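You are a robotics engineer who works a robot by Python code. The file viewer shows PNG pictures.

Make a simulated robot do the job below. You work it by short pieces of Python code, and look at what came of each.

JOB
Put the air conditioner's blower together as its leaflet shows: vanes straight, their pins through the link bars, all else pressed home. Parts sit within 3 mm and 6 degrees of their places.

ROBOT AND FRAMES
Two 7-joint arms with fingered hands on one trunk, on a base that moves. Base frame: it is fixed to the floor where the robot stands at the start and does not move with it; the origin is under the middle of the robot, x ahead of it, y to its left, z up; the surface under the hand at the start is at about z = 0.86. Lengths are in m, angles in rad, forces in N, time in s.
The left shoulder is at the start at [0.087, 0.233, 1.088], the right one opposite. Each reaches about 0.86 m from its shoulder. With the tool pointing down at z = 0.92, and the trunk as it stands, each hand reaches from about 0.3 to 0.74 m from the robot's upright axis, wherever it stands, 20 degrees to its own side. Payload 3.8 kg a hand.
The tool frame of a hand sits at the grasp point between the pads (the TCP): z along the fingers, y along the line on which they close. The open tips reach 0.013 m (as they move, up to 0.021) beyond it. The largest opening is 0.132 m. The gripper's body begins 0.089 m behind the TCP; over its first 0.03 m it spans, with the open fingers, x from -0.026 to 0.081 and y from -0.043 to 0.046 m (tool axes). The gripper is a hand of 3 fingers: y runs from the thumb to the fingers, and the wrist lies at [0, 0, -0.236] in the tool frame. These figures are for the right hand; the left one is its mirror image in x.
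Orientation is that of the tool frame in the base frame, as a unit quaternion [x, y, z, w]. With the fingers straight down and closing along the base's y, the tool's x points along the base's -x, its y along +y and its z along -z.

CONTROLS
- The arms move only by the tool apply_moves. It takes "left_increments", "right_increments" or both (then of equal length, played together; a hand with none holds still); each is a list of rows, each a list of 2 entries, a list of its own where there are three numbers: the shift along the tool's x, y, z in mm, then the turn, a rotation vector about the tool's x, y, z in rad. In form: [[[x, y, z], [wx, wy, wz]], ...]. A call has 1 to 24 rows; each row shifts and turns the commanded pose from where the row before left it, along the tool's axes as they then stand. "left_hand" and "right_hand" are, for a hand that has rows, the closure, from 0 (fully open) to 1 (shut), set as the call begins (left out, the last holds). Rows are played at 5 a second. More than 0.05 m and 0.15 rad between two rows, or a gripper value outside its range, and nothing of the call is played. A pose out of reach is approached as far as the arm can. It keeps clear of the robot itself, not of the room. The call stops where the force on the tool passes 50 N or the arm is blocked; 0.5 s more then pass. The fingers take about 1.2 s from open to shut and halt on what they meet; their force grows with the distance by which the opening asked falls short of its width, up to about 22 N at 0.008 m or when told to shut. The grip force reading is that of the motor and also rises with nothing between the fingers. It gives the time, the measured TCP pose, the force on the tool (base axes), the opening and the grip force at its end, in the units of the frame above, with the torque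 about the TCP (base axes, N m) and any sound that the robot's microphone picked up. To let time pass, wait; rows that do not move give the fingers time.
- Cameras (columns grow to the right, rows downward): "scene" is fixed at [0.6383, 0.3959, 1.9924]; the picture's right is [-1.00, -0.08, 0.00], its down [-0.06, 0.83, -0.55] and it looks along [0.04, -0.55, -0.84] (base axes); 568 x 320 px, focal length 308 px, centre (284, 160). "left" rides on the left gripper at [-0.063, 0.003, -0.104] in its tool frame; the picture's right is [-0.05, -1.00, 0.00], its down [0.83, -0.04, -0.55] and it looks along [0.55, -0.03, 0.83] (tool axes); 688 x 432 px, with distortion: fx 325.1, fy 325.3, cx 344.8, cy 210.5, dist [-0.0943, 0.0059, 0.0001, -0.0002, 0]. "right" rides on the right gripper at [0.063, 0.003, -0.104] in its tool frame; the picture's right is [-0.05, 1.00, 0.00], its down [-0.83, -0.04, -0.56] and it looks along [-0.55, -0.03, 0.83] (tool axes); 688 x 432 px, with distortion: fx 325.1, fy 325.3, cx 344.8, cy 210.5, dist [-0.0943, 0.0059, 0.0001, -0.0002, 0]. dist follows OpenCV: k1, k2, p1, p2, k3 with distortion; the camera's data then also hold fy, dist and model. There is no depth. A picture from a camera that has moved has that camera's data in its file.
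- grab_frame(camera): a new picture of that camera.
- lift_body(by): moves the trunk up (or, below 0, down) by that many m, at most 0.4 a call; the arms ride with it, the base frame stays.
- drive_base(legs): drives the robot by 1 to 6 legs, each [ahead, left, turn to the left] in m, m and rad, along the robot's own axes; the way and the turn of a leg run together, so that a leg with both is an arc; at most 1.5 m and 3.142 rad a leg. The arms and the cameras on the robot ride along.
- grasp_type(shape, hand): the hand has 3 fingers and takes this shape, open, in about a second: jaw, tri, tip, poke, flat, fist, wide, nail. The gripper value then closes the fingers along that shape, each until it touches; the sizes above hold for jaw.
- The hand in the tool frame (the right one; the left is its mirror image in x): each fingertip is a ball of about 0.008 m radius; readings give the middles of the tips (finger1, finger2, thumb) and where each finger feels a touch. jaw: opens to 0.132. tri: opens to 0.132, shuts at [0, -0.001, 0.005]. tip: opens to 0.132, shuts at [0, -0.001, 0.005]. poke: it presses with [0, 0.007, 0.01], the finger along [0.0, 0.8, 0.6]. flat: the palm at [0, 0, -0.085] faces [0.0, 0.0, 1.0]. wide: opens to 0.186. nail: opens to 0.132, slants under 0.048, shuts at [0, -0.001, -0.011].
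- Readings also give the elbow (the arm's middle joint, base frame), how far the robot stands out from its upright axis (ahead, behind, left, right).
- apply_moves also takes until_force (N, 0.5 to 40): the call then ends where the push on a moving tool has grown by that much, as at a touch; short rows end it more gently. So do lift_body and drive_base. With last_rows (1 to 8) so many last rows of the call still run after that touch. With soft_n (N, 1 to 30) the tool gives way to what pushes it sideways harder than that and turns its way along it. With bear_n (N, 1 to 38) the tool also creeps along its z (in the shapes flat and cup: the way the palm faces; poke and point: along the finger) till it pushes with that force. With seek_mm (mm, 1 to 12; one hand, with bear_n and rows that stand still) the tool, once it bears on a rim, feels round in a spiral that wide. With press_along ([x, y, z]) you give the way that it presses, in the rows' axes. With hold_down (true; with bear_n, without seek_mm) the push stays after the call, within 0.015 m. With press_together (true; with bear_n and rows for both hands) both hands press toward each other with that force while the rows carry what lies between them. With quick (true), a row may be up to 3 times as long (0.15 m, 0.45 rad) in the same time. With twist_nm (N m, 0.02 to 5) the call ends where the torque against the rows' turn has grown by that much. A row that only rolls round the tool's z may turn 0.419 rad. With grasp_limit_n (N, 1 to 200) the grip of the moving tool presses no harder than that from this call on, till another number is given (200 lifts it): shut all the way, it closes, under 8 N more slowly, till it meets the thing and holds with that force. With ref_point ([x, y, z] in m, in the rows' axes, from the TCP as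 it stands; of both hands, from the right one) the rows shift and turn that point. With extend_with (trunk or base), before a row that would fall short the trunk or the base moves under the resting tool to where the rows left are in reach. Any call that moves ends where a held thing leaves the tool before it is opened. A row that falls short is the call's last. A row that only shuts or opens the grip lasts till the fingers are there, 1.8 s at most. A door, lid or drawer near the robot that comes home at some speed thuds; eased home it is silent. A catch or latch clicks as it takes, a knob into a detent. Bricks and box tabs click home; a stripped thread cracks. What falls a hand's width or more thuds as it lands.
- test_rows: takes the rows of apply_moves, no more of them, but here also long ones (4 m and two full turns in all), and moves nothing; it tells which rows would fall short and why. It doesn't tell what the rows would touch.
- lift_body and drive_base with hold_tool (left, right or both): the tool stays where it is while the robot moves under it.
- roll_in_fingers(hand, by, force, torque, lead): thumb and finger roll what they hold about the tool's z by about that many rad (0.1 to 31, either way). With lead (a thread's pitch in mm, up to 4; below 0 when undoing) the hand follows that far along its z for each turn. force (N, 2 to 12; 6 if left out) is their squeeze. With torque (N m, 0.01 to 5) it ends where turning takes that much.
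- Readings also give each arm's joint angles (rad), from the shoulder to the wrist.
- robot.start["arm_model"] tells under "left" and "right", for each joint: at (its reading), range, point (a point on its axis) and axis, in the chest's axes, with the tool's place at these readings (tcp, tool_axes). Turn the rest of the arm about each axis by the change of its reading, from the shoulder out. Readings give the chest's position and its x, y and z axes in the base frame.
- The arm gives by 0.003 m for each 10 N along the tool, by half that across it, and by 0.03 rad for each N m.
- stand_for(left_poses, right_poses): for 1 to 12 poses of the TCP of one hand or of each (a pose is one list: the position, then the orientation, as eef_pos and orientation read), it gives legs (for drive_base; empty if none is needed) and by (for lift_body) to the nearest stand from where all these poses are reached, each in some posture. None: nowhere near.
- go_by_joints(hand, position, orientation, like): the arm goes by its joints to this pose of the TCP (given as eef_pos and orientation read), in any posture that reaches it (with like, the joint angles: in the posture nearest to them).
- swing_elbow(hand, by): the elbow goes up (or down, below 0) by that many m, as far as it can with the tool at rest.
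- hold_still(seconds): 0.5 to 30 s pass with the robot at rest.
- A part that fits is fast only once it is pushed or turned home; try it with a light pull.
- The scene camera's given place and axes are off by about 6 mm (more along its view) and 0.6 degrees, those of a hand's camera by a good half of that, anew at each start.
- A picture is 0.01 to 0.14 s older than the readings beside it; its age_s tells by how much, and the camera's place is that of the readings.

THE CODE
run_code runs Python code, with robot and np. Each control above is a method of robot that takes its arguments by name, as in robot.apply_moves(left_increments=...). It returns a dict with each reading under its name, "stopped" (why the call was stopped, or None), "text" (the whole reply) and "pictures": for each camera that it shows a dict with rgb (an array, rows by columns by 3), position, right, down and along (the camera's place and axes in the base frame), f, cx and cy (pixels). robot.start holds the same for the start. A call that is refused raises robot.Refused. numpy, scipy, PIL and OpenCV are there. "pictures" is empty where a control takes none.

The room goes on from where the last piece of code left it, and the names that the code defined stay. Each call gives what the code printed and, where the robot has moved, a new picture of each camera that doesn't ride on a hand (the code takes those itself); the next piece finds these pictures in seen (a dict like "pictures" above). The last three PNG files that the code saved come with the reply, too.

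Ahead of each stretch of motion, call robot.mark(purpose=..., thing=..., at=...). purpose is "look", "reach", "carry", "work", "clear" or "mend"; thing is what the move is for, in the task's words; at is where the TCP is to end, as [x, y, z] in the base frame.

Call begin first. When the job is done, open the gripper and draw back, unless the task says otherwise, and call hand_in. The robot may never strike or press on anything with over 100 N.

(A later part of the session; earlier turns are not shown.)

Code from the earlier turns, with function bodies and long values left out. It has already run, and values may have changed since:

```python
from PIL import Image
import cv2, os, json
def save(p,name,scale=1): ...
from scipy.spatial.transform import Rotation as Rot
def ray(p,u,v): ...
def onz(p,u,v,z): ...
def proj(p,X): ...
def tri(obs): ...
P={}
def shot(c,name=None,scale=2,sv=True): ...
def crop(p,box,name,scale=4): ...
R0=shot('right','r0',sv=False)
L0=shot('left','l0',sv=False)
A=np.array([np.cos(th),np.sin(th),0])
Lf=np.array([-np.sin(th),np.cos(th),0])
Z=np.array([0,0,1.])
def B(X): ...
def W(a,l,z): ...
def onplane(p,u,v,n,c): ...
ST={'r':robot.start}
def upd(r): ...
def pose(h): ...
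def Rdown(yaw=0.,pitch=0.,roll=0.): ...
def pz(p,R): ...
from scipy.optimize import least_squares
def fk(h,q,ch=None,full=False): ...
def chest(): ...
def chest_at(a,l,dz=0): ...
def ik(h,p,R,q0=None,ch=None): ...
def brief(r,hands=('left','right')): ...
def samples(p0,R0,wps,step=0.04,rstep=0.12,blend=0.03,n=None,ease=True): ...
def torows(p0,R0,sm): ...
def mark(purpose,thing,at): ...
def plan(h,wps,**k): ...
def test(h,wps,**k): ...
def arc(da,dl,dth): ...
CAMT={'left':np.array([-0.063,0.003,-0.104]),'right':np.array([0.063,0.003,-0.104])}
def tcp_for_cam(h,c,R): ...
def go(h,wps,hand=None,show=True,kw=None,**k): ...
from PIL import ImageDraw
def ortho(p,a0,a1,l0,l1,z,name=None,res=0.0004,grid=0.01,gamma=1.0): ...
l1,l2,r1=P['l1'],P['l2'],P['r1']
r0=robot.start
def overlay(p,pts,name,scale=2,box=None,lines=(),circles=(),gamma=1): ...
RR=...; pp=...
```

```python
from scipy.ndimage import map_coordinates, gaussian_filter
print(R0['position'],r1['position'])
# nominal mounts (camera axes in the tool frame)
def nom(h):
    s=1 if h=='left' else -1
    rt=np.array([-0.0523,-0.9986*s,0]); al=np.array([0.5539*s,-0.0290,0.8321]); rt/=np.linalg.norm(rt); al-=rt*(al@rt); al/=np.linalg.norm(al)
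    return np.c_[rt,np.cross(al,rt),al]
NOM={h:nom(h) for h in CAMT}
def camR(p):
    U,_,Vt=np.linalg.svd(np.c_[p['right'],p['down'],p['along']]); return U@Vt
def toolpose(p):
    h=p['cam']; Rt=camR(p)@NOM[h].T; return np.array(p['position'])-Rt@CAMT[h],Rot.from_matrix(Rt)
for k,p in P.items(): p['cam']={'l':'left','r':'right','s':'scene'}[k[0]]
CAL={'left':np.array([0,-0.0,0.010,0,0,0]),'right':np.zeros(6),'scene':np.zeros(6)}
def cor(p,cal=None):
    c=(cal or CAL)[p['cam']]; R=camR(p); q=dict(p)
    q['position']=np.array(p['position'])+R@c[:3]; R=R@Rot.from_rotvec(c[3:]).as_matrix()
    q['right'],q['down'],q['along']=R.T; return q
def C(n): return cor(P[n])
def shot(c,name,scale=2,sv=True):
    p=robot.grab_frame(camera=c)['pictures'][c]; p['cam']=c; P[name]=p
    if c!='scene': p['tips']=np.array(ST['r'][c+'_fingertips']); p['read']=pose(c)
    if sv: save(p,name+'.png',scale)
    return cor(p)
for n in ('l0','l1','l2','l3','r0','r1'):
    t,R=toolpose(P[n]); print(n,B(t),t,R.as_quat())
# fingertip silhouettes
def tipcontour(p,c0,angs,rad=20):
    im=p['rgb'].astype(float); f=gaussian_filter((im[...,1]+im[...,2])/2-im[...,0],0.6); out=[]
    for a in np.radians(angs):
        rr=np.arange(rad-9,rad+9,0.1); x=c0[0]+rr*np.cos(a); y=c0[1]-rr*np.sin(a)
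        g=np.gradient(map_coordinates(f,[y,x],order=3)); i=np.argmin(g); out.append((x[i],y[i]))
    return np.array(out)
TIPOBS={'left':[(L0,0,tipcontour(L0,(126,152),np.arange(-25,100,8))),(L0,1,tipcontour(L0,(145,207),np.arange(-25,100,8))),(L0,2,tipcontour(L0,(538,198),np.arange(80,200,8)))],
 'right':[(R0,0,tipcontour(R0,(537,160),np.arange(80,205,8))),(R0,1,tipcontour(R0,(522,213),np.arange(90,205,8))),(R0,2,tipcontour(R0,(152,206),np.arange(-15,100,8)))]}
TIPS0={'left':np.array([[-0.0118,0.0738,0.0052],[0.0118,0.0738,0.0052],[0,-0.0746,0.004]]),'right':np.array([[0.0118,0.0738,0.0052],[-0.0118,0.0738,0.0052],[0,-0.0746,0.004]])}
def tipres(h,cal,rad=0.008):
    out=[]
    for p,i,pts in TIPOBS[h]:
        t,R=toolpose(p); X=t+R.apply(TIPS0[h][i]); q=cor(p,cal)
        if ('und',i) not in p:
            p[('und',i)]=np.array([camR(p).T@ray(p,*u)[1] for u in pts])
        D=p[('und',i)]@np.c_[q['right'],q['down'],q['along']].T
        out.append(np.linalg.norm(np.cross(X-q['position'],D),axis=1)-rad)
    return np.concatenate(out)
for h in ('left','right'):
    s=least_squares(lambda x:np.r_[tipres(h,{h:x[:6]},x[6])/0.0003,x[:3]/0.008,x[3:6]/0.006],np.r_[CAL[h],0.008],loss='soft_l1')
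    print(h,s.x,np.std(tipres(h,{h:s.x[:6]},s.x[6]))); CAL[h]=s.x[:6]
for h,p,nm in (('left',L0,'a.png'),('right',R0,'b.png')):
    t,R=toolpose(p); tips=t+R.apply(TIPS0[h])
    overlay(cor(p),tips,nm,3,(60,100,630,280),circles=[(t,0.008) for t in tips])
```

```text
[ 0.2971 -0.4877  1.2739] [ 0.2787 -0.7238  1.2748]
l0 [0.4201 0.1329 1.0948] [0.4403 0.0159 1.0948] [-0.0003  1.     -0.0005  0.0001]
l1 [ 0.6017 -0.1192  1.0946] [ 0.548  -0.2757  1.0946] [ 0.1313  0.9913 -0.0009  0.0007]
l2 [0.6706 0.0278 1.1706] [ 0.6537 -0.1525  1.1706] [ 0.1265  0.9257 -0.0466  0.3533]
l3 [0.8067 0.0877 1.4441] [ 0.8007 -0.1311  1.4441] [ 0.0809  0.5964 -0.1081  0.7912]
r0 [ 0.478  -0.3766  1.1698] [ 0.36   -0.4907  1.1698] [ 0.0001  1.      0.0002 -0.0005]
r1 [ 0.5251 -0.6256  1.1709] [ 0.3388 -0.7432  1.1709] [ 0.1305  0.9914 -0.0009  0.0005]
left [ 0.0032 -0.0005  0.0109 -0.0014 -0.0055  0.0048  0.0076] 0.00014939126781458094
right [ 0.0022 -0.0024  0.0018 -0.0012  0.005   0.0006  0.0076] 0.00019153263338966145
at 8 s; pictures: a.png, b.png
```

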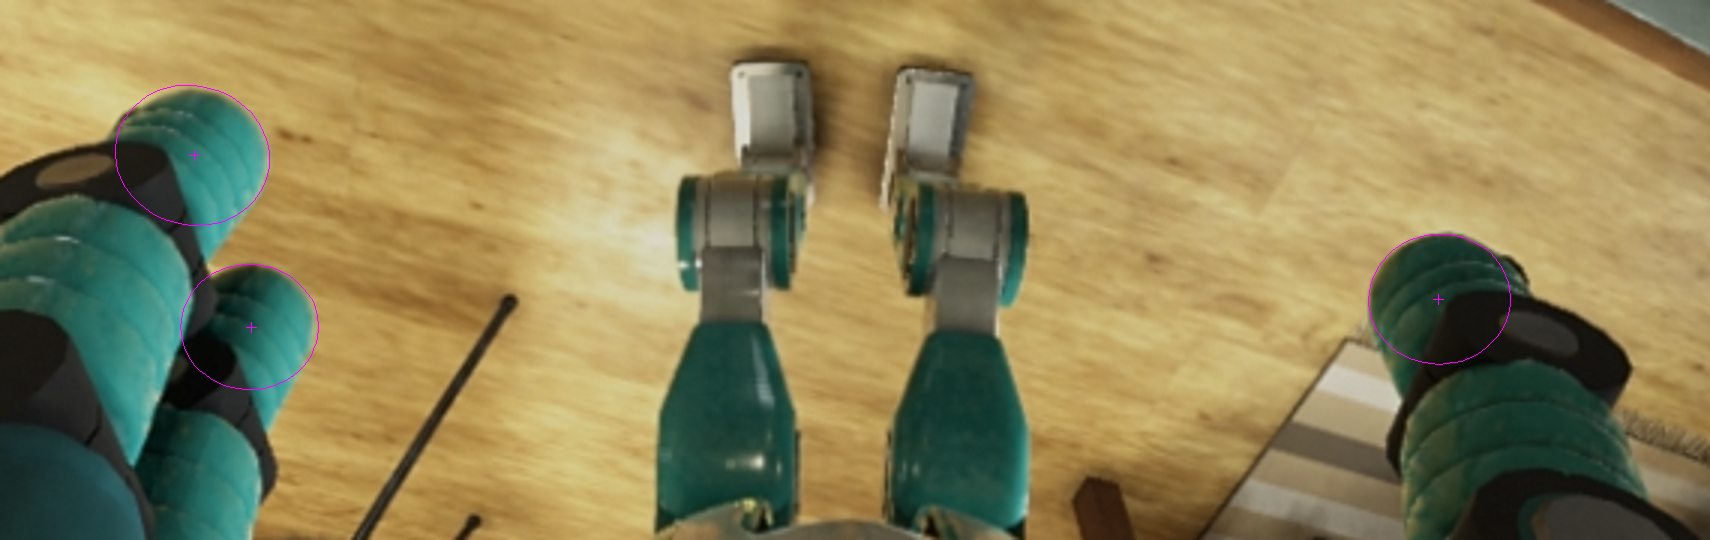

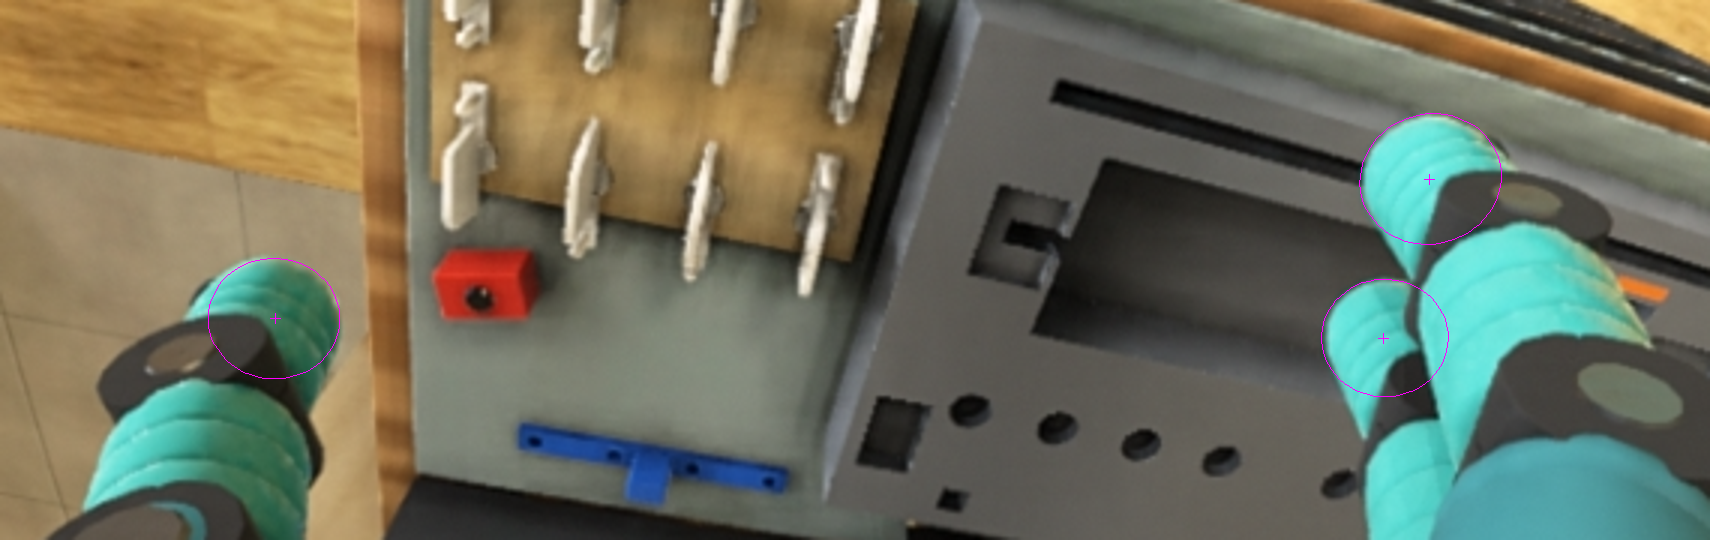

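```python
HM=dict(a=0.624,l=-0.119,yaw=np.radians(-2.1),z=0.922,hu=0.1213,hv=0.2135,
 hole_u=0.0483,hole_v0=0.0337,hole_p=0.0427,hole_r=0.0093,
 blk_u=0.071,blk_v=0.1927,blk_du=0.0205,blk_dv=0.0125,
 flp_u=0.1032,flp_v=0.153,flp_d=0.0063,
 ax_u=-0.0409,mot_v=0.1666,mot_du=0.0288,mot_dv=0.026,
 well_du=0.0423,well_v1=0.130,well_v0=-0.149,
 grn_v=-0.169,grn_du=0.0205,grn_dv=0.016,
 slt_u=-0.104,slt_v=0.097,slt_du=0.0045,slt_dv=0.0818)
HK=list(HM)
def Hw(u,v,dz=0,m=None):
    m=m or HM; c,s=np.cos(m['yaw']),np.sin(m['yaw']); u,v,dz=np.broadcast_arrays(np.asarray(u,float),np.asarray(v,float),np.asarray(dz,float))
    return (m['a']+c*u-s*v)[...,None]*A+(m['l']+s*u+c*v)[...,None]*Lf+(m['z']+dz)[...,None]*Z
def Hh(X):
    b=B(X); c,s=np.cos(HM['yaw']),np.sin(HM['yaw']); da,dl=b[...,0]-HM['a'],b[...,1]-HM['l']
    return np.stack([c*da+s*dl,-s*da+c*dl,b[...,2]-HM['z']],-1)
def holev(i,m=None):
    m=m or HM   # i=0..7 from the robot's right to its left
    return -(m['hole_v0']+(3-i)*m['hole_p']) if i<4 else m['hole_v0']+(i-4)*m['hole_p']
def hedges(m):
    U=[];N=[];G=[]
    def rect(u,v,du,dv,g):
        for s in (-1,1):
            nn=NS.setdefault((g,0),max(3,int(2*dv/0.006)))
            for t in np.linspace(-.75,.75,nn) if dv<0.04 else np.linspace(-.95,.95,nn): U.append((u+s*du,v+t*dv)); N.append((s,0)); G.append(g)
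            nn=NS.setdefault((g,1),max(3,int(2*du/0.006)))
            for t in np.linspace(-.7,.7,nn) if du<0.04 else np.linspace(-.92,.92,nn): U.append((u+t*du,v+s*dv)); N.append((0,s)); G.append(g)
    rect(0,0,m['hu'],m['hv'],'out')
    for s in (-1,1):
        rect(m['blk_u'],s*m['blk_v'],m['blk_du'],m['blk_dv'],'blk%d'%s); rect(m['flp_u'],s*m['flp_v'],m['flp_d'],m['flp_d'],'flp%d'%s); rect(m['slt_u'],s*m['slt_v'],m['slt_du'],m['slt_dv'],'slt%d'%s)
    rect(m['ax_u'],m['mot_v'],m['mot_du'],m['mot_dv'],'mot'); rect(m['ax_u'],m['grn_v'],m['grn_du'],m['grn_dv'],'grn')
    rect(m['ax_u'],(m['well_v0']+m['well_v1'])/2,m['well_du'],(m['well_v1']-m['well_v0'])/2,'well')
    for i in range(8):
        for t in np.arange(12)*np.pi/6: U.append((m['hole_u']+m['hole_r']*np.cos(t),holev(i,m)+m['hole_r']*np.sin(t))); N.append((np.cos(t),np.sin(t))); G.append('h%d'%i)
    return np.array(U),np.array(N,float),np.array(G)
NS={}
def greymask(p):
    im=gaussian_filter(p['rgb'].astype(float),(1,1,0)); sat=(im.max(2)-im.min(2))/(im.max(2)+15)
    return sat<0.25
def measure(name,rng=2.5,skip=(),pose_d=None,thr=2.5):
    p=P[name]; q=corx(name,CAL,pose_d); U,N,G=hedges(HM)
    X=Hw(U[:,0],U[:,1]); uv=proj(q,X); T=np.c_[-N[:,1],N[:,0]]
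    t2=proj(q,Hw(U[:,0]+T[:,0]*1e-3,U[:,1]+T[:,1]*1e-3))-uv; t2/=np.linalg.norm(t2,axis=1)[:,None]
    n2=np.c_[-t2[:,1],t2[:,0]]; o2=proj(q,Hw(U[:,0]+N[:,0]*1e-3,U[:,1]+N[:,1]*1e-3))-uv; n2*=np.sign((n2*o2).sum(1))[:,None]
    g=gaussian_filter(p['rgb'].astype(float).mean(2),0.6); gm=greymask(p)
    if p['cam']!='scene': gm=gm&~fingermask(p)
    Hh_,Ww=g.shape; out=[]; ss=np.arange(-rng,rng+.01,0.1)
    front=(X-q['position'])@q['along']; rad=np.linalg.norm(np.cross(X-q['position'],q['along']),axis=1)/np.maximum(front,1e-6)
    for i in range(len(U)):
        if G[i] in skip or front[i]<0.02 or rad[i]>1.6 or not(6<uv[i,0]<Ww-7 and 6<uv[i,1]<Hh_-7): continue
        sgn=-1 if G[i]=='out' else 1
        k=np.round(uv[i]+sgn*3*n2[i]).astype(int)
        if not gm[k[1],k[0]]: continue
        pr=sum(map_coordinates(g,[uv[i,1]+ss*n2[i,1]+w*t2[i,1],uv[i,0]+ss*n2[i,0]+w*t2[i,0]],order=1) for w in (-1,0,1))/3
        d=np.abs(gaussian_filter(np.gradient(pr,0.1),4,mode='nearest')); j=np.argmax(d)
        if d[j]<thr or j<3 or j>len(ss)-4: continue
        out.append((i,*(uv[i]+ss[j]*n2[i]),*n2[i]))
    return np.array(out).reshape(-1,5)
def fingermask(p):
    im=gaussian_filter(p['rgb'].astype(float),(1,1,0)); teal=((im[...,1]-im[...,0])>0.3*im[...,1]+3).astype(np.uint8)
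    return cv2.dilate(cv2.morphologyEx(teal,cv2.MORPH_CLOSE,np.ones((45,45),np.uint8)),np.ones((13,13),np.uint8))>0
PD={}
def corx(name,cal,d=None):
    q=cor(P[name],cal)
    if d is None: d=PD.get(name)
    if d is not None:
        R=Rot.from_rotvec(d[3:]).as_matrix(); t=toolpose(P[name])[0]
        q['position']=t+R@(q['position']-t)+d[:3]
        for k in ('right','down','along'): q[k]=R@q[k]
    return q
def C(n): return corx(n,CAL)
def showH(name,out,scale=2,box=None,gamma=0.8):
    U,N,G=hedges(HM); q=C(name); rgb=(255*(q['rgb']/255.)**gamma).astype(np.uint8); im=Image.fromarray(rgb)
    box=box or (0,0,im.width,im.height); im=im.crop(box); im=im.resize((int(im.width*scale),int(im.height*scale)),Image.BICUBIC); d=ImageDraw.Draw(im)
    for u in proj(q,Hw(U[:,0],U[:,1])):
        x,y=(u[0]+.5-box[0])*scale,(u[1]+.5-box[1])*scale; d.ellipse([x-1,y-1,x+1,y+1],fill=(255,0,255))
    im.save(out)
for nm,a,b in [('motorFL',(205,104),(583,564)),('motorFR',(327,108),(680,571)),('motorNR',(347,249),(672,680)),('wellFL',(346,73),(700,548)),('wellNL',(376,280),(690,707)),('slotLFR',(630,334),(896,749))]:
    X,e=tri([(C('l1'),a[0]/2,a[1]/2),(C('l2'),b[0]/2,b[1]/2)]); print(nm,B(X),np.round(e,4),Hh(X))
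for nm,a,b,c in [('hole1',(766,473),(1226,368),(1122,25)),('wellFR',(807,422),(1271,303),(1053,143)),('wellNR',(858,306),(1325,171),(990,332))]:
    X,e=tri([(C('r0'),a[0]/2,a[1]/2),(C('r1'),b[0]/2,b[1]/2),(C('l1'),c[0]/2,c[1]/2)]); print(nm,B(X),np.round(e,4),Hh(X))
showH('l1','a.png');showH('l2','b.png');showH('r0','c.png')
```

```text
motorFL [0.6211 0.075  0.918 ] [0.0008 0.0008] [-0.01    0.1937 -0.004 ]
motorFR [0.6193 0.0219 0.9195] [0.0006 0.0006] [-0.0098  0.1406 -0.0025]
motorNR [0.562  0.0242 0.9221] [0.0007 0.0007] [-0.0672  0.1408  0.0001]
wellFL [0.6322 0.0114 0.9198] [0.0007 0.0007] [ 0.0034  0.1306 -0.0022]
wellNL [0.5479 0.0141 0.9218] [0.0007 0.0007] [-0.0809  0.1302 -0.0002]
slotLFR [ 0.526  -0.0988  0.9202] [0.0003 0.0003] [-0.0986  0.0166 -0.0018]
hole1 [ 0.6672 -0.2777  0.9271] [0.0011 0.0014 0.0003] [ 0.049  -0.157   0.0051]
wellFR [ 0.6222 -0.2638  0.9264] [0.0013 0.002  0.0009] [ 0.0035 -0.1448  0.0044]
wellNR [ 0.5395 -0.2613  0.9265] [0.0018 0.0018 0.0009] [-0.0792 -0.1453  0.0045]
at 8 s; pictures: a.png, b.png, c.png
```

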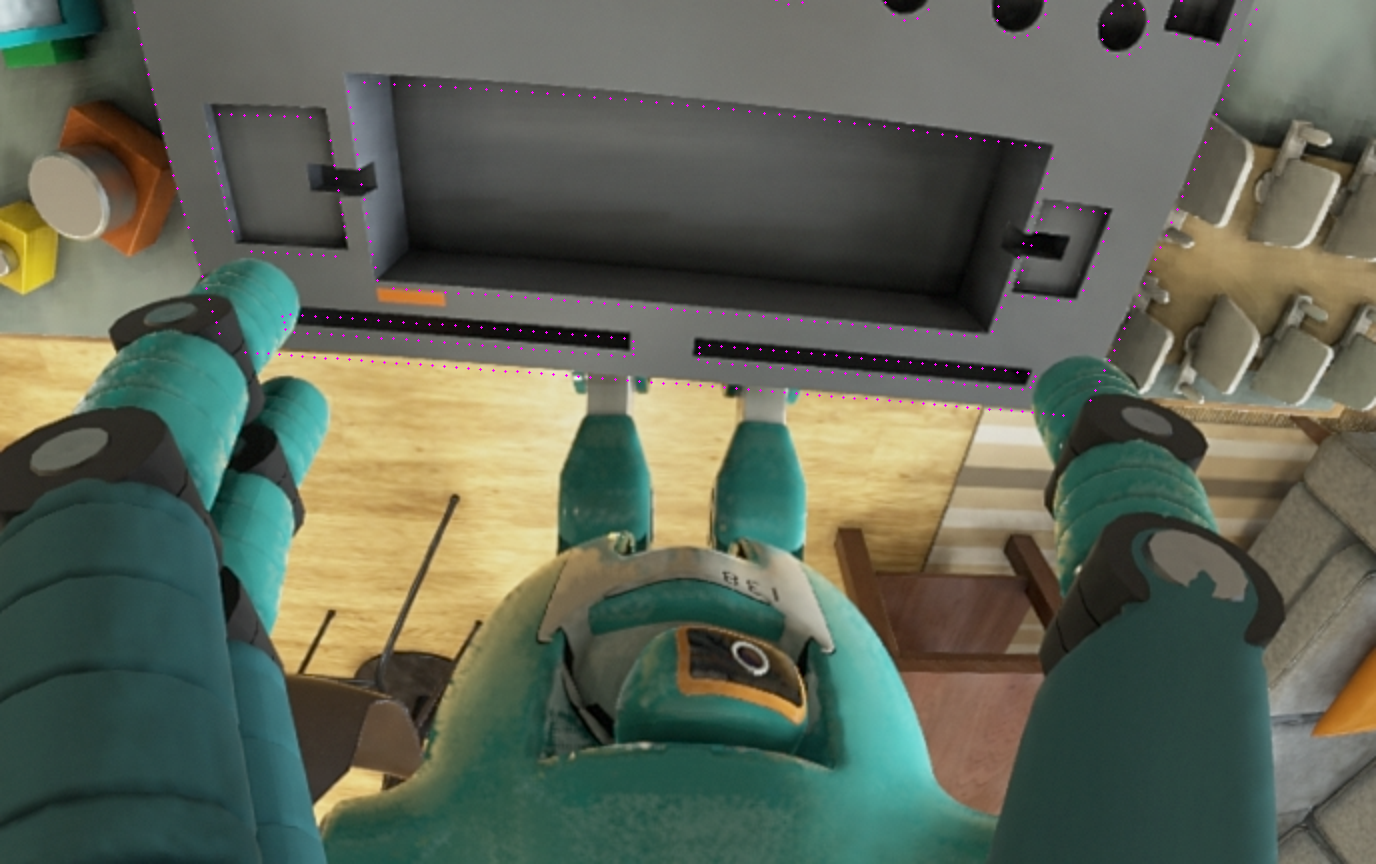

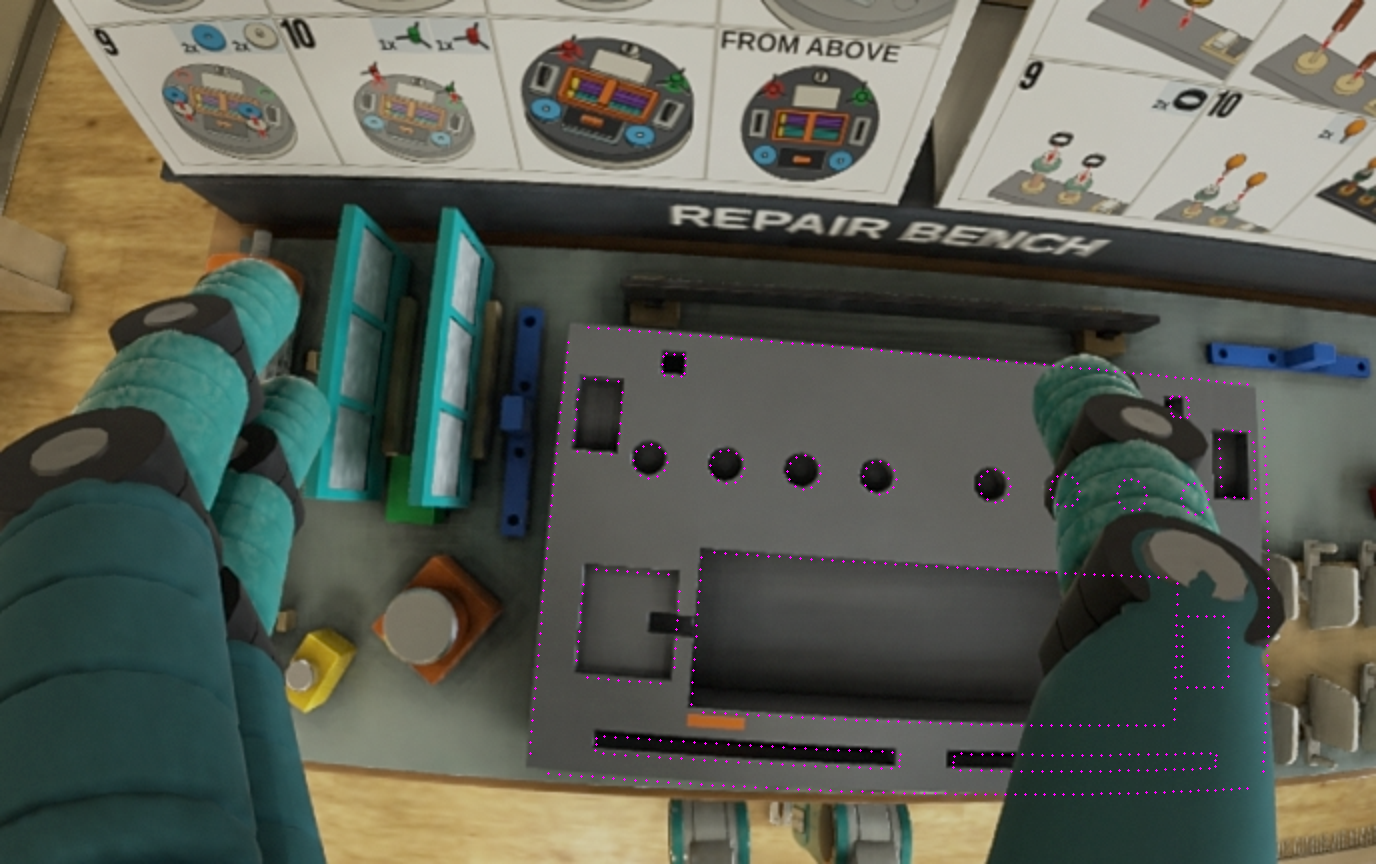

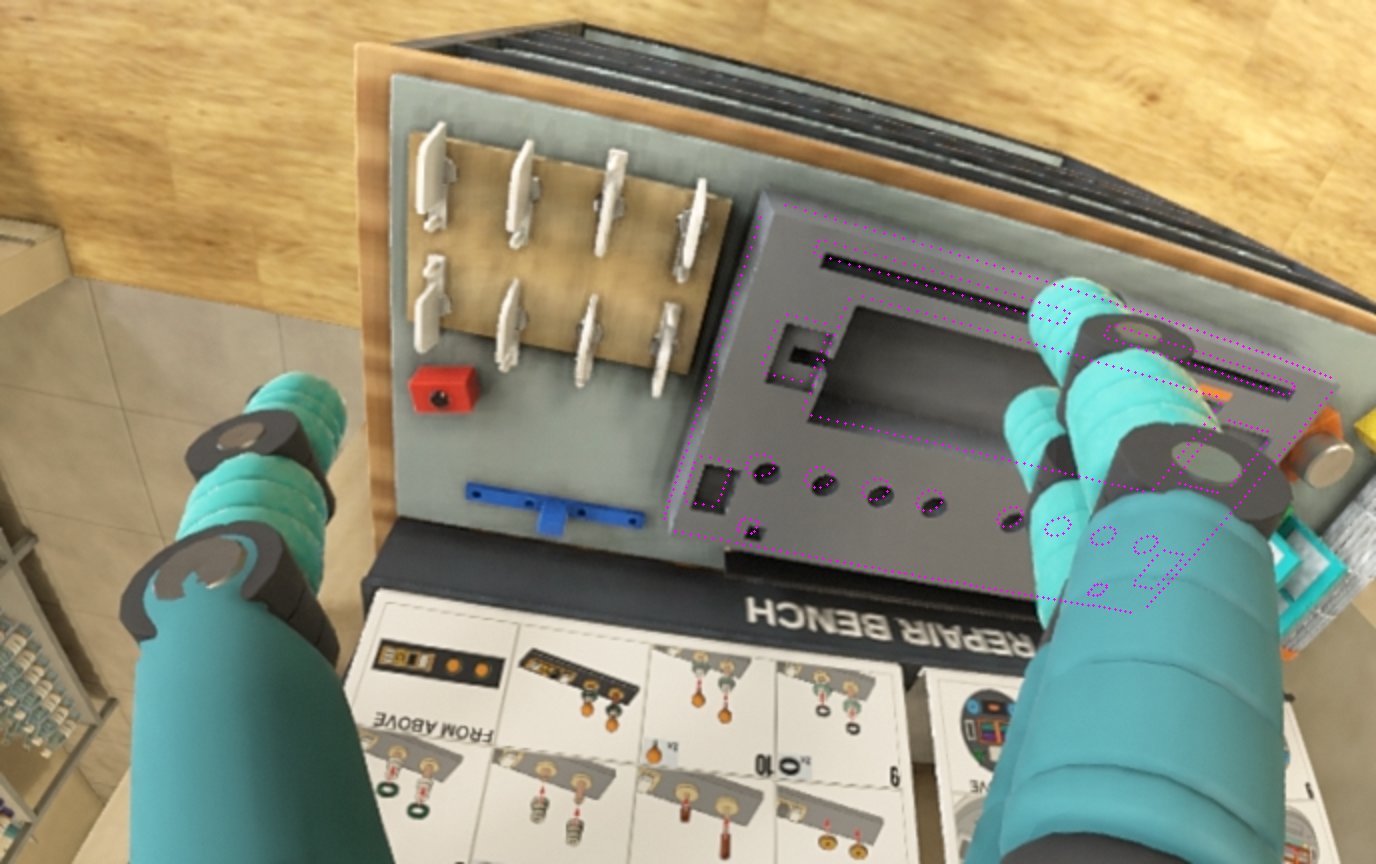

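```python
def feat(n,m):
    sg={'F':1,'N':-1,'L':1,'R':-1}
    if n[0]=='h' and n[1].isdigit(): return m['hole_u'],holev(int(n[1]),m)
    k,c=n.split('_'); su,sv=(sg[c[0]],sg[c[1]]) if c!='c' else (0,0)
    if k=='well': return m['ax_u']+su*m['well_du'],m['well_v1'] if sv>0 else m['well_v0']
    t={'mot':(m['ax_u'],m['mot_v'],m['mot_du'],m['mot_dv']),'grn':(m['ax_u'],m['grn_v'],m['grn_du'],m['grn_dv']),'out':(0,0,m['hu'],m['hv']),
       'sl':(m['slt_u'],m['slt_v'],m['slt_du'],m['slt_dv']),'sr':(m['slt_u'],-m['slt_v'],m['slt_du'],m['slt_dv']),
       'bl':(m['blk_u'],m['blk_v'],m['blk_du'],m['blk_dv']),'br':(m['blk_u'],-m['blk_v'],m['blk_du'],m['blk_dv']),
       'fl':(m['flp_u'],m['flp_v'],m['flp_d'],m['flp_d']),'fr':(m['flp_u'],-m['flp_v'],m['flp_d'],m['flp_d'])}[k]
    return t[0]+su*t[2],t[1]+sv*t[3]
MAN={'l1':(2,dict(mot_FL=(205,104),mot_FR=(327,108),mot_NR=(347,249),mot_NL=(235,242),well_FL=(346,73),well_NL=(376,280),well_FR=(1053,143),well_NR=(990,332),sl_FR=(630,334),sr_FL=(695,338),sr_FR=(1032,370),h0=(1122,25),grn_FR=(1112,208),grn_NR=(1077,298),br_NR=(1221,42))),
 'l2':(2,dict(mot_FL=(583,564),mot_FR=(680,571),mot_NR=(672,680),well_FL=(700,548),well_NL=(690,707),sl_FR=(896,749),sl_FL=(595,731),h7=(649,457),h6=(725,464),h5=(801,470),h4=(876,475),h3=(989,484),fl_c=(673,363),out_FL=(570,323),out_NL=(527,767),out_FR=(1256,386),br_FR=(1247,432),bl_FR=(624,378),bl_NL=(572,450))),
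 'r0':(2,dict(h0=(766,473),h1=(824,485),h2=(880,496),h3=(934,507),well_FR=(807,422),well_NR=(858,306),sr_NR=(826,254),fr_c=(755,534),grn_FR=(765,382),grn_NR=(786,323),br_FR=(692,510),sl_NL=(1296,390))),
 'r1':(2,dict(h0=(1226,368),h1=(1279,369),h2=(1329,370),well_FR=(1271,303),well_NR=(1325,171),sr_NR=(1301,123),grn_FR=(1237,270),grn_NR=(1262,204))),
 's0':(3,dict(h0=(938,391),h1=(930,412),h2=(920,435),h3=(909,458),h4=(893,495),h5=(881,521),h6=(870,547),h7=(858,574),fl_c=(821,554),fr_c=(902,385)))}
def BA(names,edges=None,man=True,freem=None,sp=0.0006,sr=0.0012,cams=('left','right','scene'),ew=0.8):
    global CAL
    freem=HK if freem is None else freem; hn=[n for n in names if P[n]['cam']!='scene']
    x0=np.r_[[HM[k] for k in freem],np.concatenate([CAL[c] for c in cams]) if cams else [],np.concatenate([PD.get(n,np.zeros(6)) for n in hn])]; m0=dict(HM)
    def un(x):
        m=dict(HM); m.update(zip(freem,x[:len(freem)])); i=len(freem); cal=dict(CAL)
        for c in cams: cal[c]=x[i:i+6]; i+=6
        return m,cal,{n:x[i+6*j:i+6*j+6] for j,n in enumerate(hn)}
    def f(x,rep=False):
        m,cal,pd=un(x); out=[]; U=hedges(m)[0] if edges else None
        for n in names:
            q=corx(n,cal,pd.get(n))
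            if edges and len(edges[n]):
                e=edges[n]; i=e[:,0].astype(int); d=((proj(q,Hw(U[i,0],U[i,1],m=m))-e[:,1:3])*e[:,3:5]).sum(1)
                out.append(np.sign(d)*0.4*np.sqrt(np.log1p((d/0.4)**2))/ew)
                if rep: print(n,len(d),'med|d|',np.round(np.median(np.abs(d)),2),'pose corr mm/mrad',np.round(pd.get(n,np.zeros(6))*1000,1))
            elif man and n in MAN:
                sc,dd=MAN[n]; F=np.array([feat(k,m) for k in dd]); d=(proj(q,Hw(F[:,0],F[:,1],m=m))-((np.array(list(dd.values()))+.5)/sc-.5)).ravel(); out.append(d/0.7)
                if rep: print(n,np.round(np.std(d),2),np.round(pd.get(n,np.zeros(6))*1000,1))
            if n in pd: out+= [pd[n][:3]/sp,pd[n][3:]/sr]
        for c in cams:
            out+=[cal[c][:3]/np.array([.004,.004,.01]),cal[c][3:]/0.008]
            if c!='scene': out.append(tipres(c,cal,0.0076)/0.001)
        out.append(np.array([(m[k]-m0[k])/0.01 for k in freem]))
        return np.concatenate(out)
    s=least_squares(f,x0,x_scale=1e-3,max_nfev=30); m,cal,pd=un(s.x); f(s.x,True)
    HM.update(m); CAL.update(cal); PD.update(pd); return s
import time; t0=time.time()
names=['l1','l2','r0','r1','s0']
BA(names)
for rg in (2.5,1.5):
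    E={n:measure(n,rg,skip=('out',) if n[0]!='l' else ()) for n in names}; BA(names,E)
print({k:round(v,4) for k,v in HM.items()}); print(CAL,time.time()-t0)
showH('l1','a.png');showH('l2','b.png');showH('r0','c.png')
```

```text
l1 0.39 [-0.2  0.4 -0.1  0.6 -0.1  0.1]
l2 0.28 [ 0.1 -0.3  0.2 -0.4 -0.   0.2]
r0 0.39 [-0.3  0.1 -0.2  0.2  0.4  0. ]
r1 0.33 [ 0.4 -0.3  0.2  0.  -0.4 -0.8]
s0 0.15 [0. 0. 0. 0. 0. 0.]
l1 369 med|d| 0.12 pose corr mm/mrad [-0.1  0.3  0.1  0.4  0.3 -0.2]
l2 436 med|d| 0.12 pose corr mm/mrad [ 0.1 -0.2  0.1 -0.6 -0.3  0.6]
r0 243 med|d| 0.08 pose corr mm/mrad [-0.2  0.2 -0.2  0.4  0.3  0.1]
r1 95 med|d| 0.08 pose corr mm/mrad [ 0.3 -0.3  0.1 -0.1 -0.3 -0.8]
s0 370 med|d| 0.19 pose corr mm/mrad [0. 0. 0. 0. 0. 0.]
l1 360 med|d| 0.11 pose corr mm/mrad [-0.1  0.3  0.1  0.4  0.3 -0.2]
l2 429 med|d| 0.11 pose corr mm/mrad [ 0.1 -0.2  0.1 -0.5 -0.3  0.7]
r0 238 med|d| 0.1 pose corr mm/mrad [-0.3  0.2 -0.2  0.4  0.4  0.1]
r1 96 med|d| 0.1 pose corr mm/mrad [ 0.3 -0.3  0.1 -0.1 -0.3 -0.7]
s0 428 med|d| 0.14 pose corr mm/mrad [0. 0. 0. 0. 0. 0.]
{'a': np.float64(0.6273), 'l': np.float64(-0.117), 'yaw': np.float64(-0.0367), 'z': np.float64(0.9243), 'hu': np.float64(0.1203), 'hv': np.float64(0.2107), 'hole_u': np.float64(0.048), 'hole_v0': np.float64(0.0331), 'hole_p': np.float64(0.0422), 'hole_r': np.float64(0.0093), 'blk_u': np.float64(0.0701), 'blk_v': np.float64(0.1897), 'blk_du': np.float64(0.0207), 'blk_dv': np.float64(0.0127), 'flp_u': np.float64(0.1024), 'flp_v': np.float64(0.1506), 'flp_d': np.float64(0.0066), 'ax_u': np.float64(-0.0403), 'mot_v': np.float64(0.1632), 'mot_du': np.float64(0.0289), 'mot_dv': np.float64(0.0256), 'well_du': np.float64(0.042), 'well_v1': np.float64(0.128), 'well_v0': np.float64(-0.1478), 'grn_v': np.float64(-0.1683),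 'grn_du': np.float64(0.0209), 'grn_dv': np.float64(0.015), 'slt_u': np.float64(-0.1024), 'slt_v': np.float64(0.0952), 'slt_du': np.float64(0.0046), 'slt_dv': np.float64(0.0808)}
{'left': array([ 0.0032, -0.0003,  0.0108,  0.0022, -0.0036, -0.0004]), 'right': array([ 0.0026, -0.0021,  0.0017,  0.002 ,  0.001 ,  0.005 ]), 'scene': array([ 0.0006,  0.0017,  0.0082, -0.0119,  0.0048, -0.0003])} 15.04232668876648
at 8 s; pictures: a.png, b.png, c.png
```

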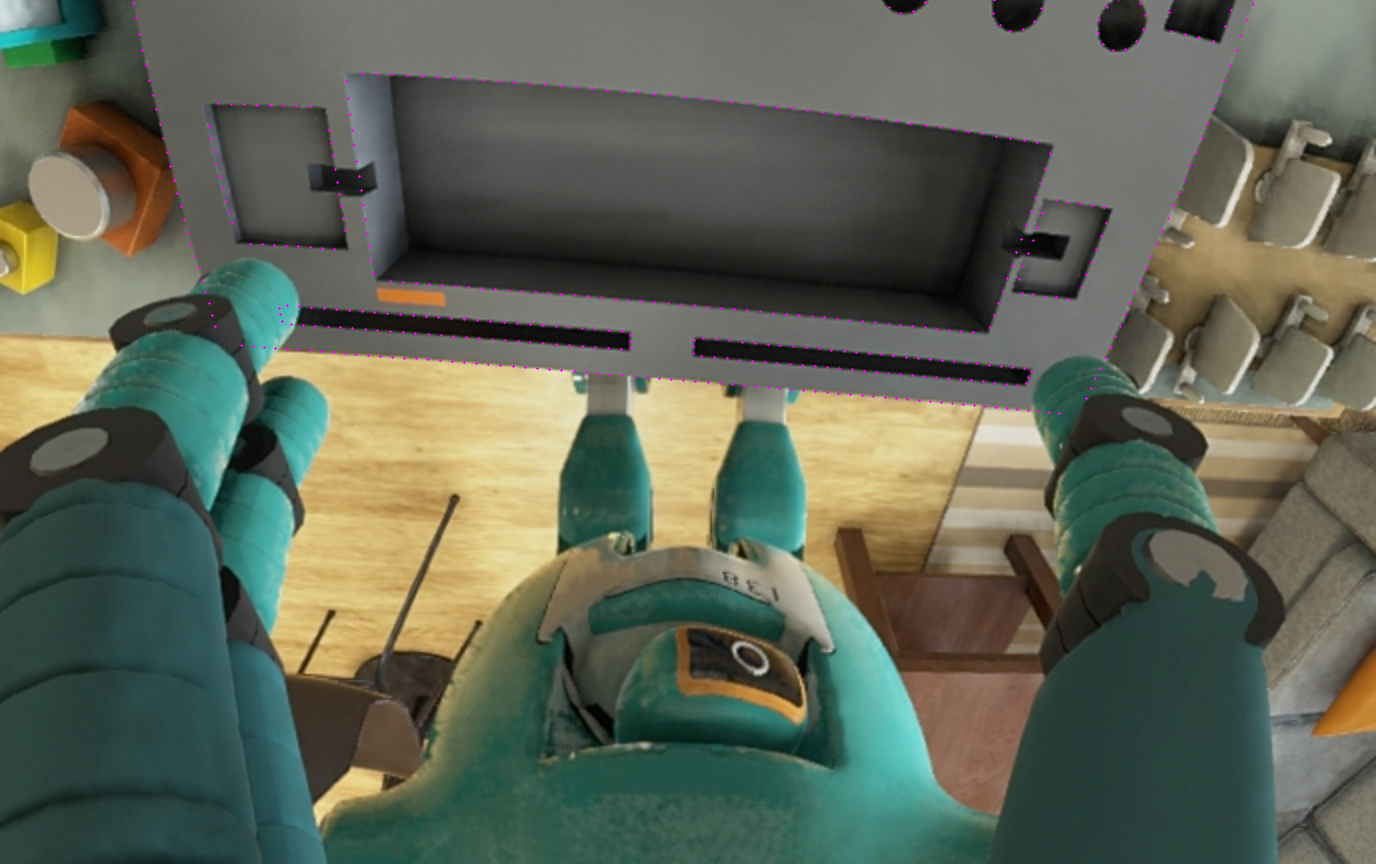

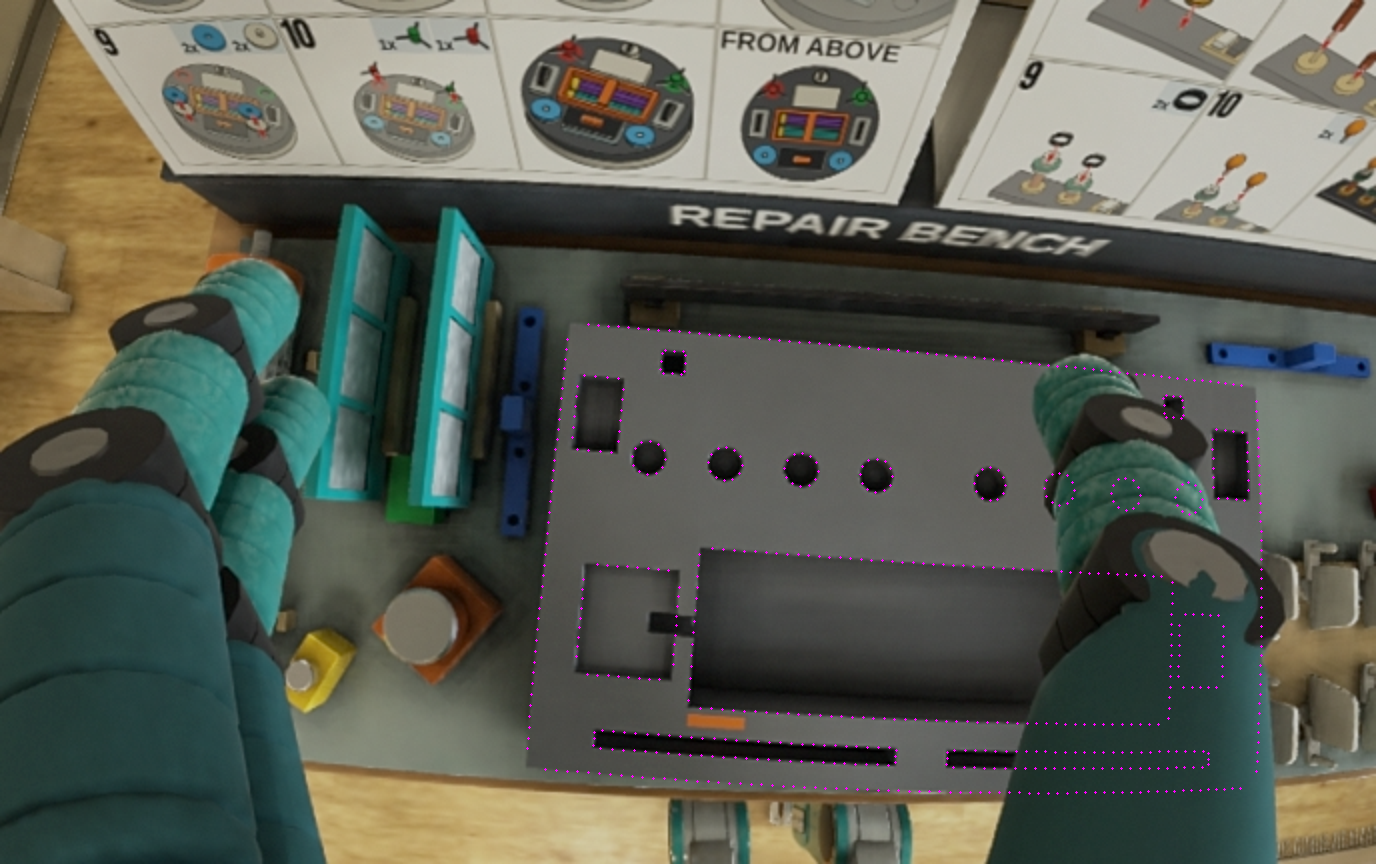

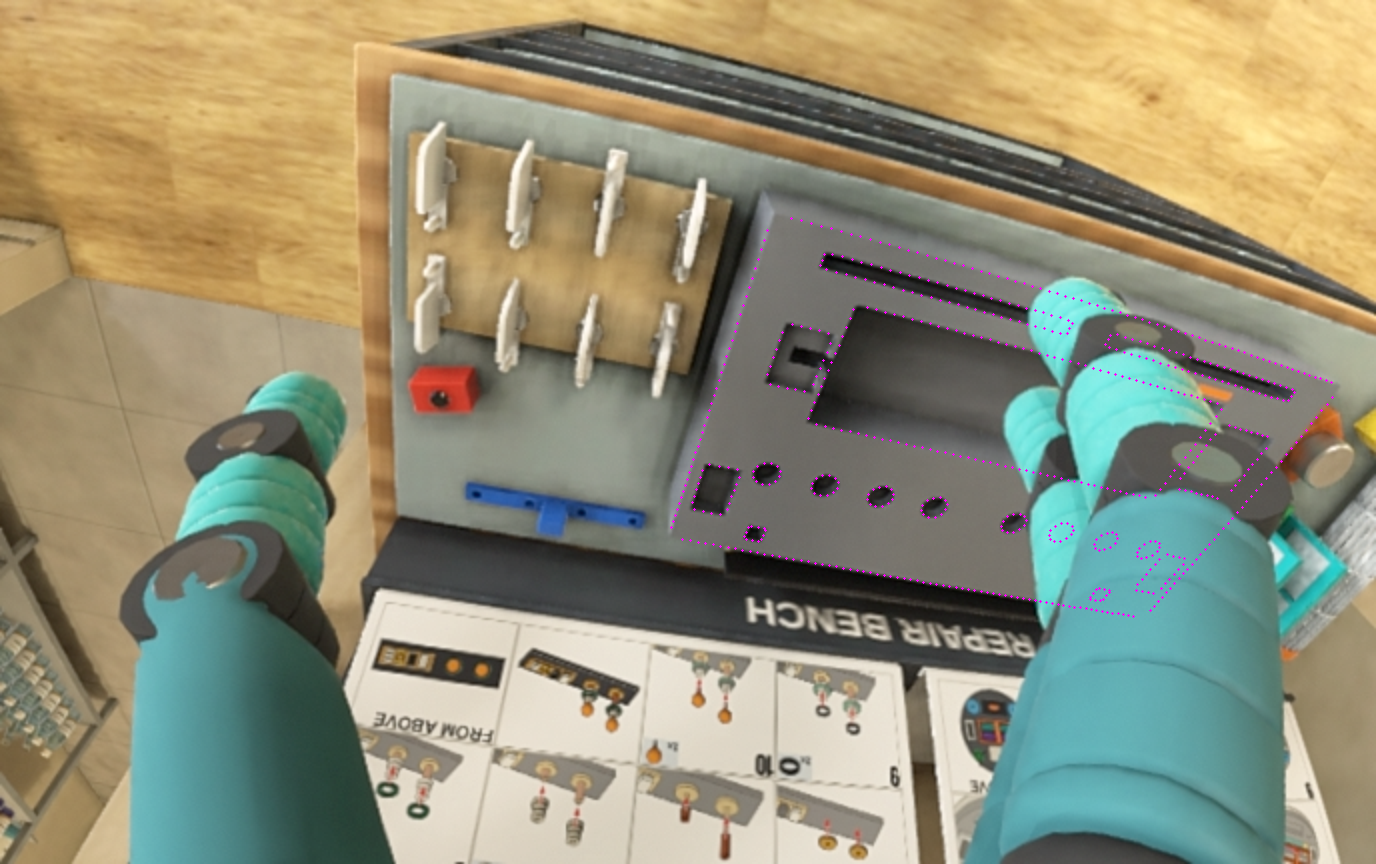

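```python
def T(label,*obs):
    o=[(C(n),(u+.5)/s-.5,(v+.5)/s-.5) for n,s,u,v in obs]; X,e=tri(o); print(label,B(X),np.round(np.array(e)*1000,1)); return X
def O(n,s,u,v,z): return B(onz(C(n),(u+.5)/s-.5,(v+.5)/s-.5,z))
T('mat corner',('r0',2,392,75),('r1',2,824,37),('s0',3,1093,318))
T('housing foot',('r0',2,763,190),('r1',2,1196,81))
T('rack corner',('r0',2,411,133),('r1',2,850,92))
T('rack corner2',('r0',2,407,316),('r1',2,836,294))
T('red top',('r0',2,440,398),('r1',2,877,369),('s0',3,974,297))
T('motor top',('l1',2,66,195),('l2',2,419,626),('s0',3,902,690),('r0',2,1326,463))
T('yellow top',('l2',2,299,677),('s0',3,910,762))
T('link hole',('r0',2,476,493),('r1',2,888,466),('l2',2,1362,368))
T('fan shaft far',('l2',2,262,232),('s0',3,679,735))
crop(P['l2'],(120,85,300,370),'a.png',4.5)
crop(P['s0'],(215,190,325,295),'b.png',10)
crop(P['l2'],(290,120,688,220),'c.png',4)
```

```text
mat corner [ 0.4821 -0.5468  0.869 ] [2.7 2.4 4.9]
housing foot [ 0.5007 -0.3227  0.8722] [0.6 0.6]
rack corner [ 0.5083 -0.5319  0.875 ] [0.3 0.3]
rack corner2 [ 0.6277 -0.5333  0.878 ] [1.4 1.4]
red top [ 0.6769 -0.5051  0.893 ] [0.9 0.9 0.7]
motor top [0.5819 0.1642 0.91  ] [1.9 0.5 1.5 1.7]
yellow top [0.5458 0.2388 0.898 ] [0.2 0.2]
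link hole [ 0.7717 -0.482   0.8775] [0.7 1.  0.4]
fan shaft far [0.8159 0.3    0.8942] [1.7 1.7]
at 8 s; pictures: a.png, b.png, c.png
```

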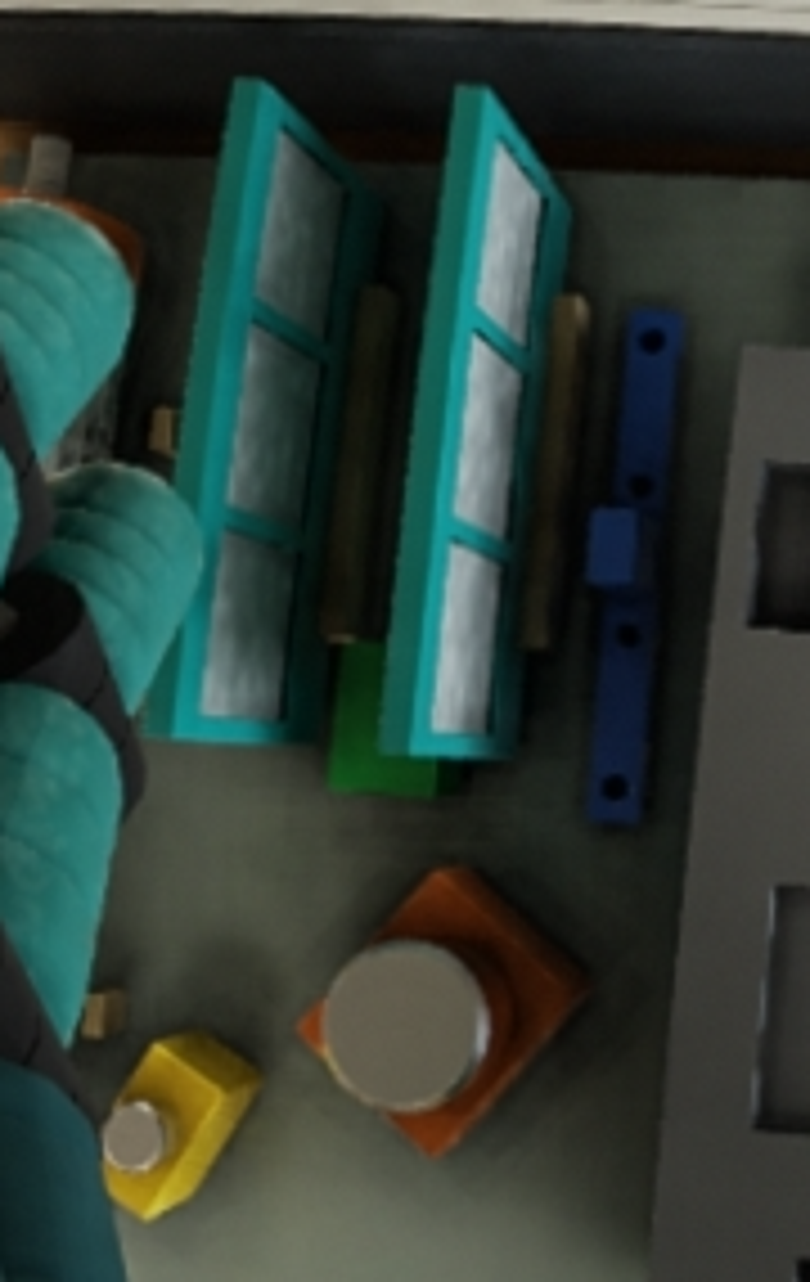

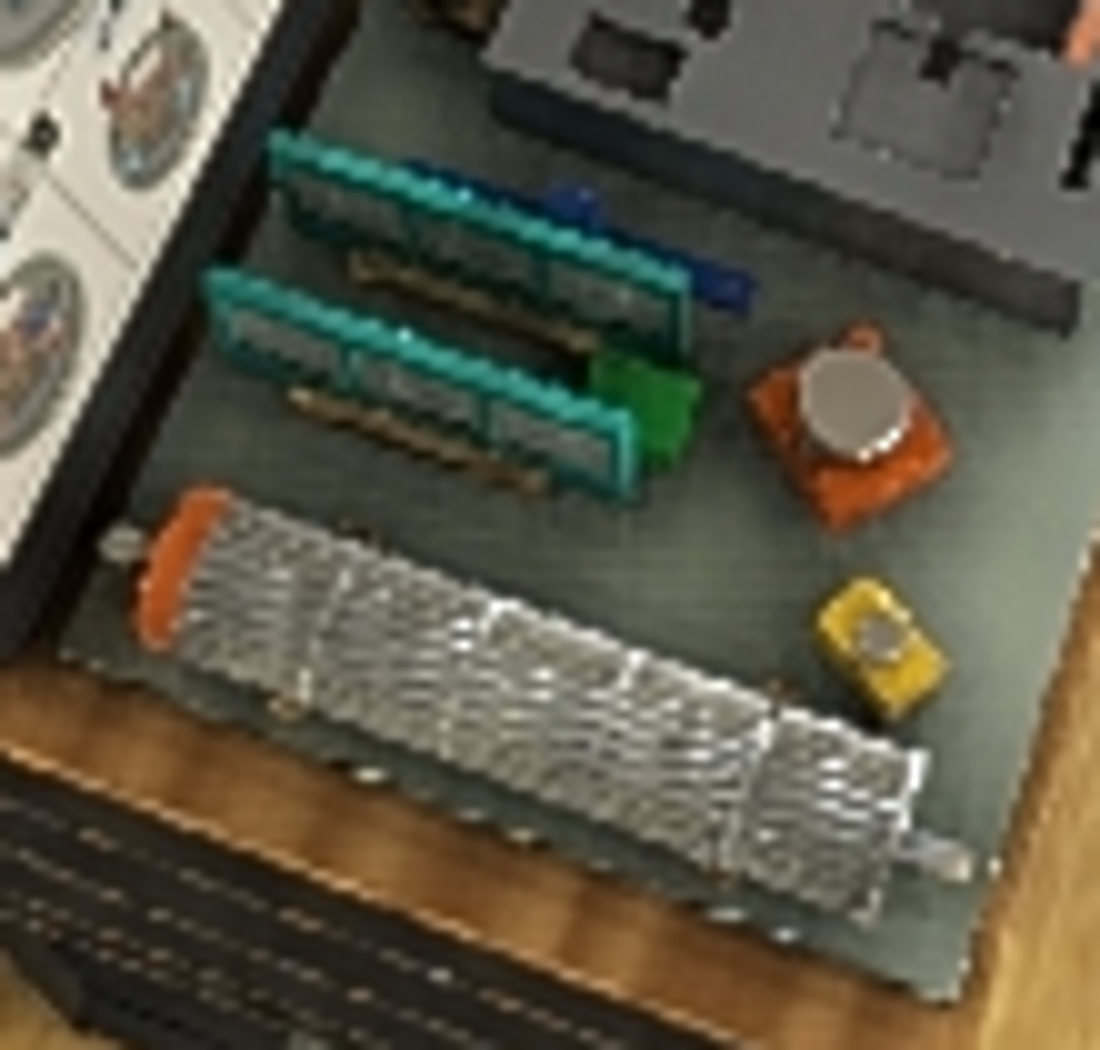

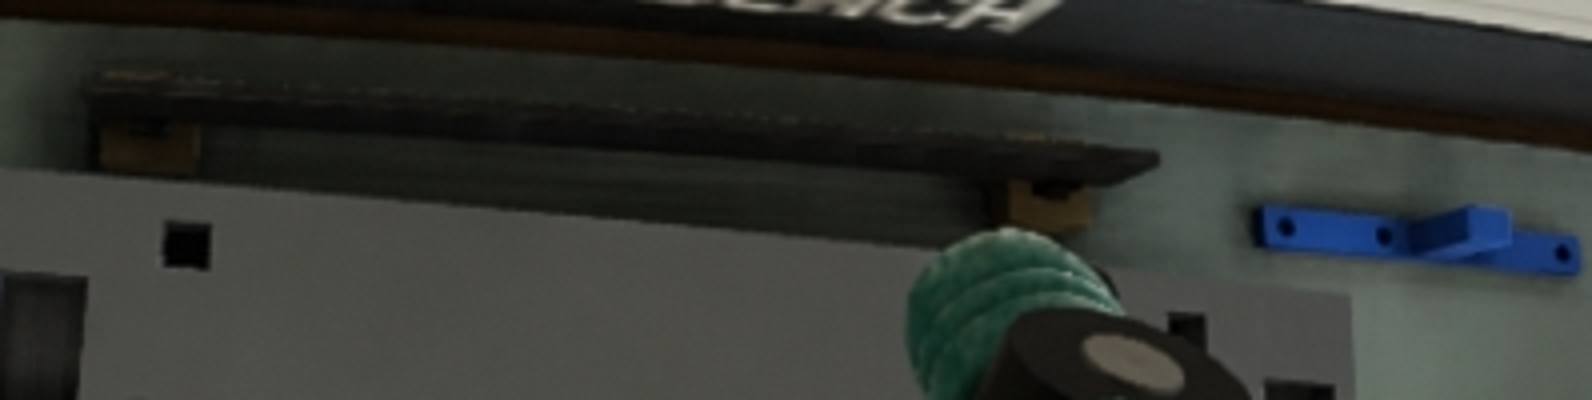

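```python
def cropg(n,box,name,scale=8,gamma=0.7,grid=10,rot=False):
    p=P[n]; rgb=(255*(p['rgb']/255.)**gamma).astype(np.uint8); im=Image.fromarray(rgb).crop(box)
    im=im.resize((int(im.width*scale),int(im.height*scale)),Image.BICUBIC); d=ImageDraw.Draw(im,'RGBA')
    if grid:
        for u in range(int(np.ceil(box[0]/grid)*grid),box[2],grid):
            x=(u+.5-box[0])*scale; d.line([(x,0),(x,8)],fill=(255,255,0,255)); d.text((x+2,8),str(u),fill=(255,255,0,255))
        for v in range(int(np.ceil(box[1]/grid)*grid),box[3],grid):
            y=(v+.5-box[1])*scale; d.line([(0,y),(8,y)],fill=(255,255,0,255)); d.text((10,y-5),str(v),fill=(255,255,0,255))
    im.save(name); LAST[name]=(n,box,scale)
LAST={}
def px(name,x,y):
    n,box,sc=LAST[name]; return C(n),x/sc-.5+box[0],y/sc-.5+box[1]
cropg('l1',(90,30,230,150),'a.png',8); cropg('l1',(470,60,570,175),'b.png',9); cropg('l2',(275,165,375,350),'c.png',6)
```

```text
at 8 s; pictures: a.png, b.png, c.png
```

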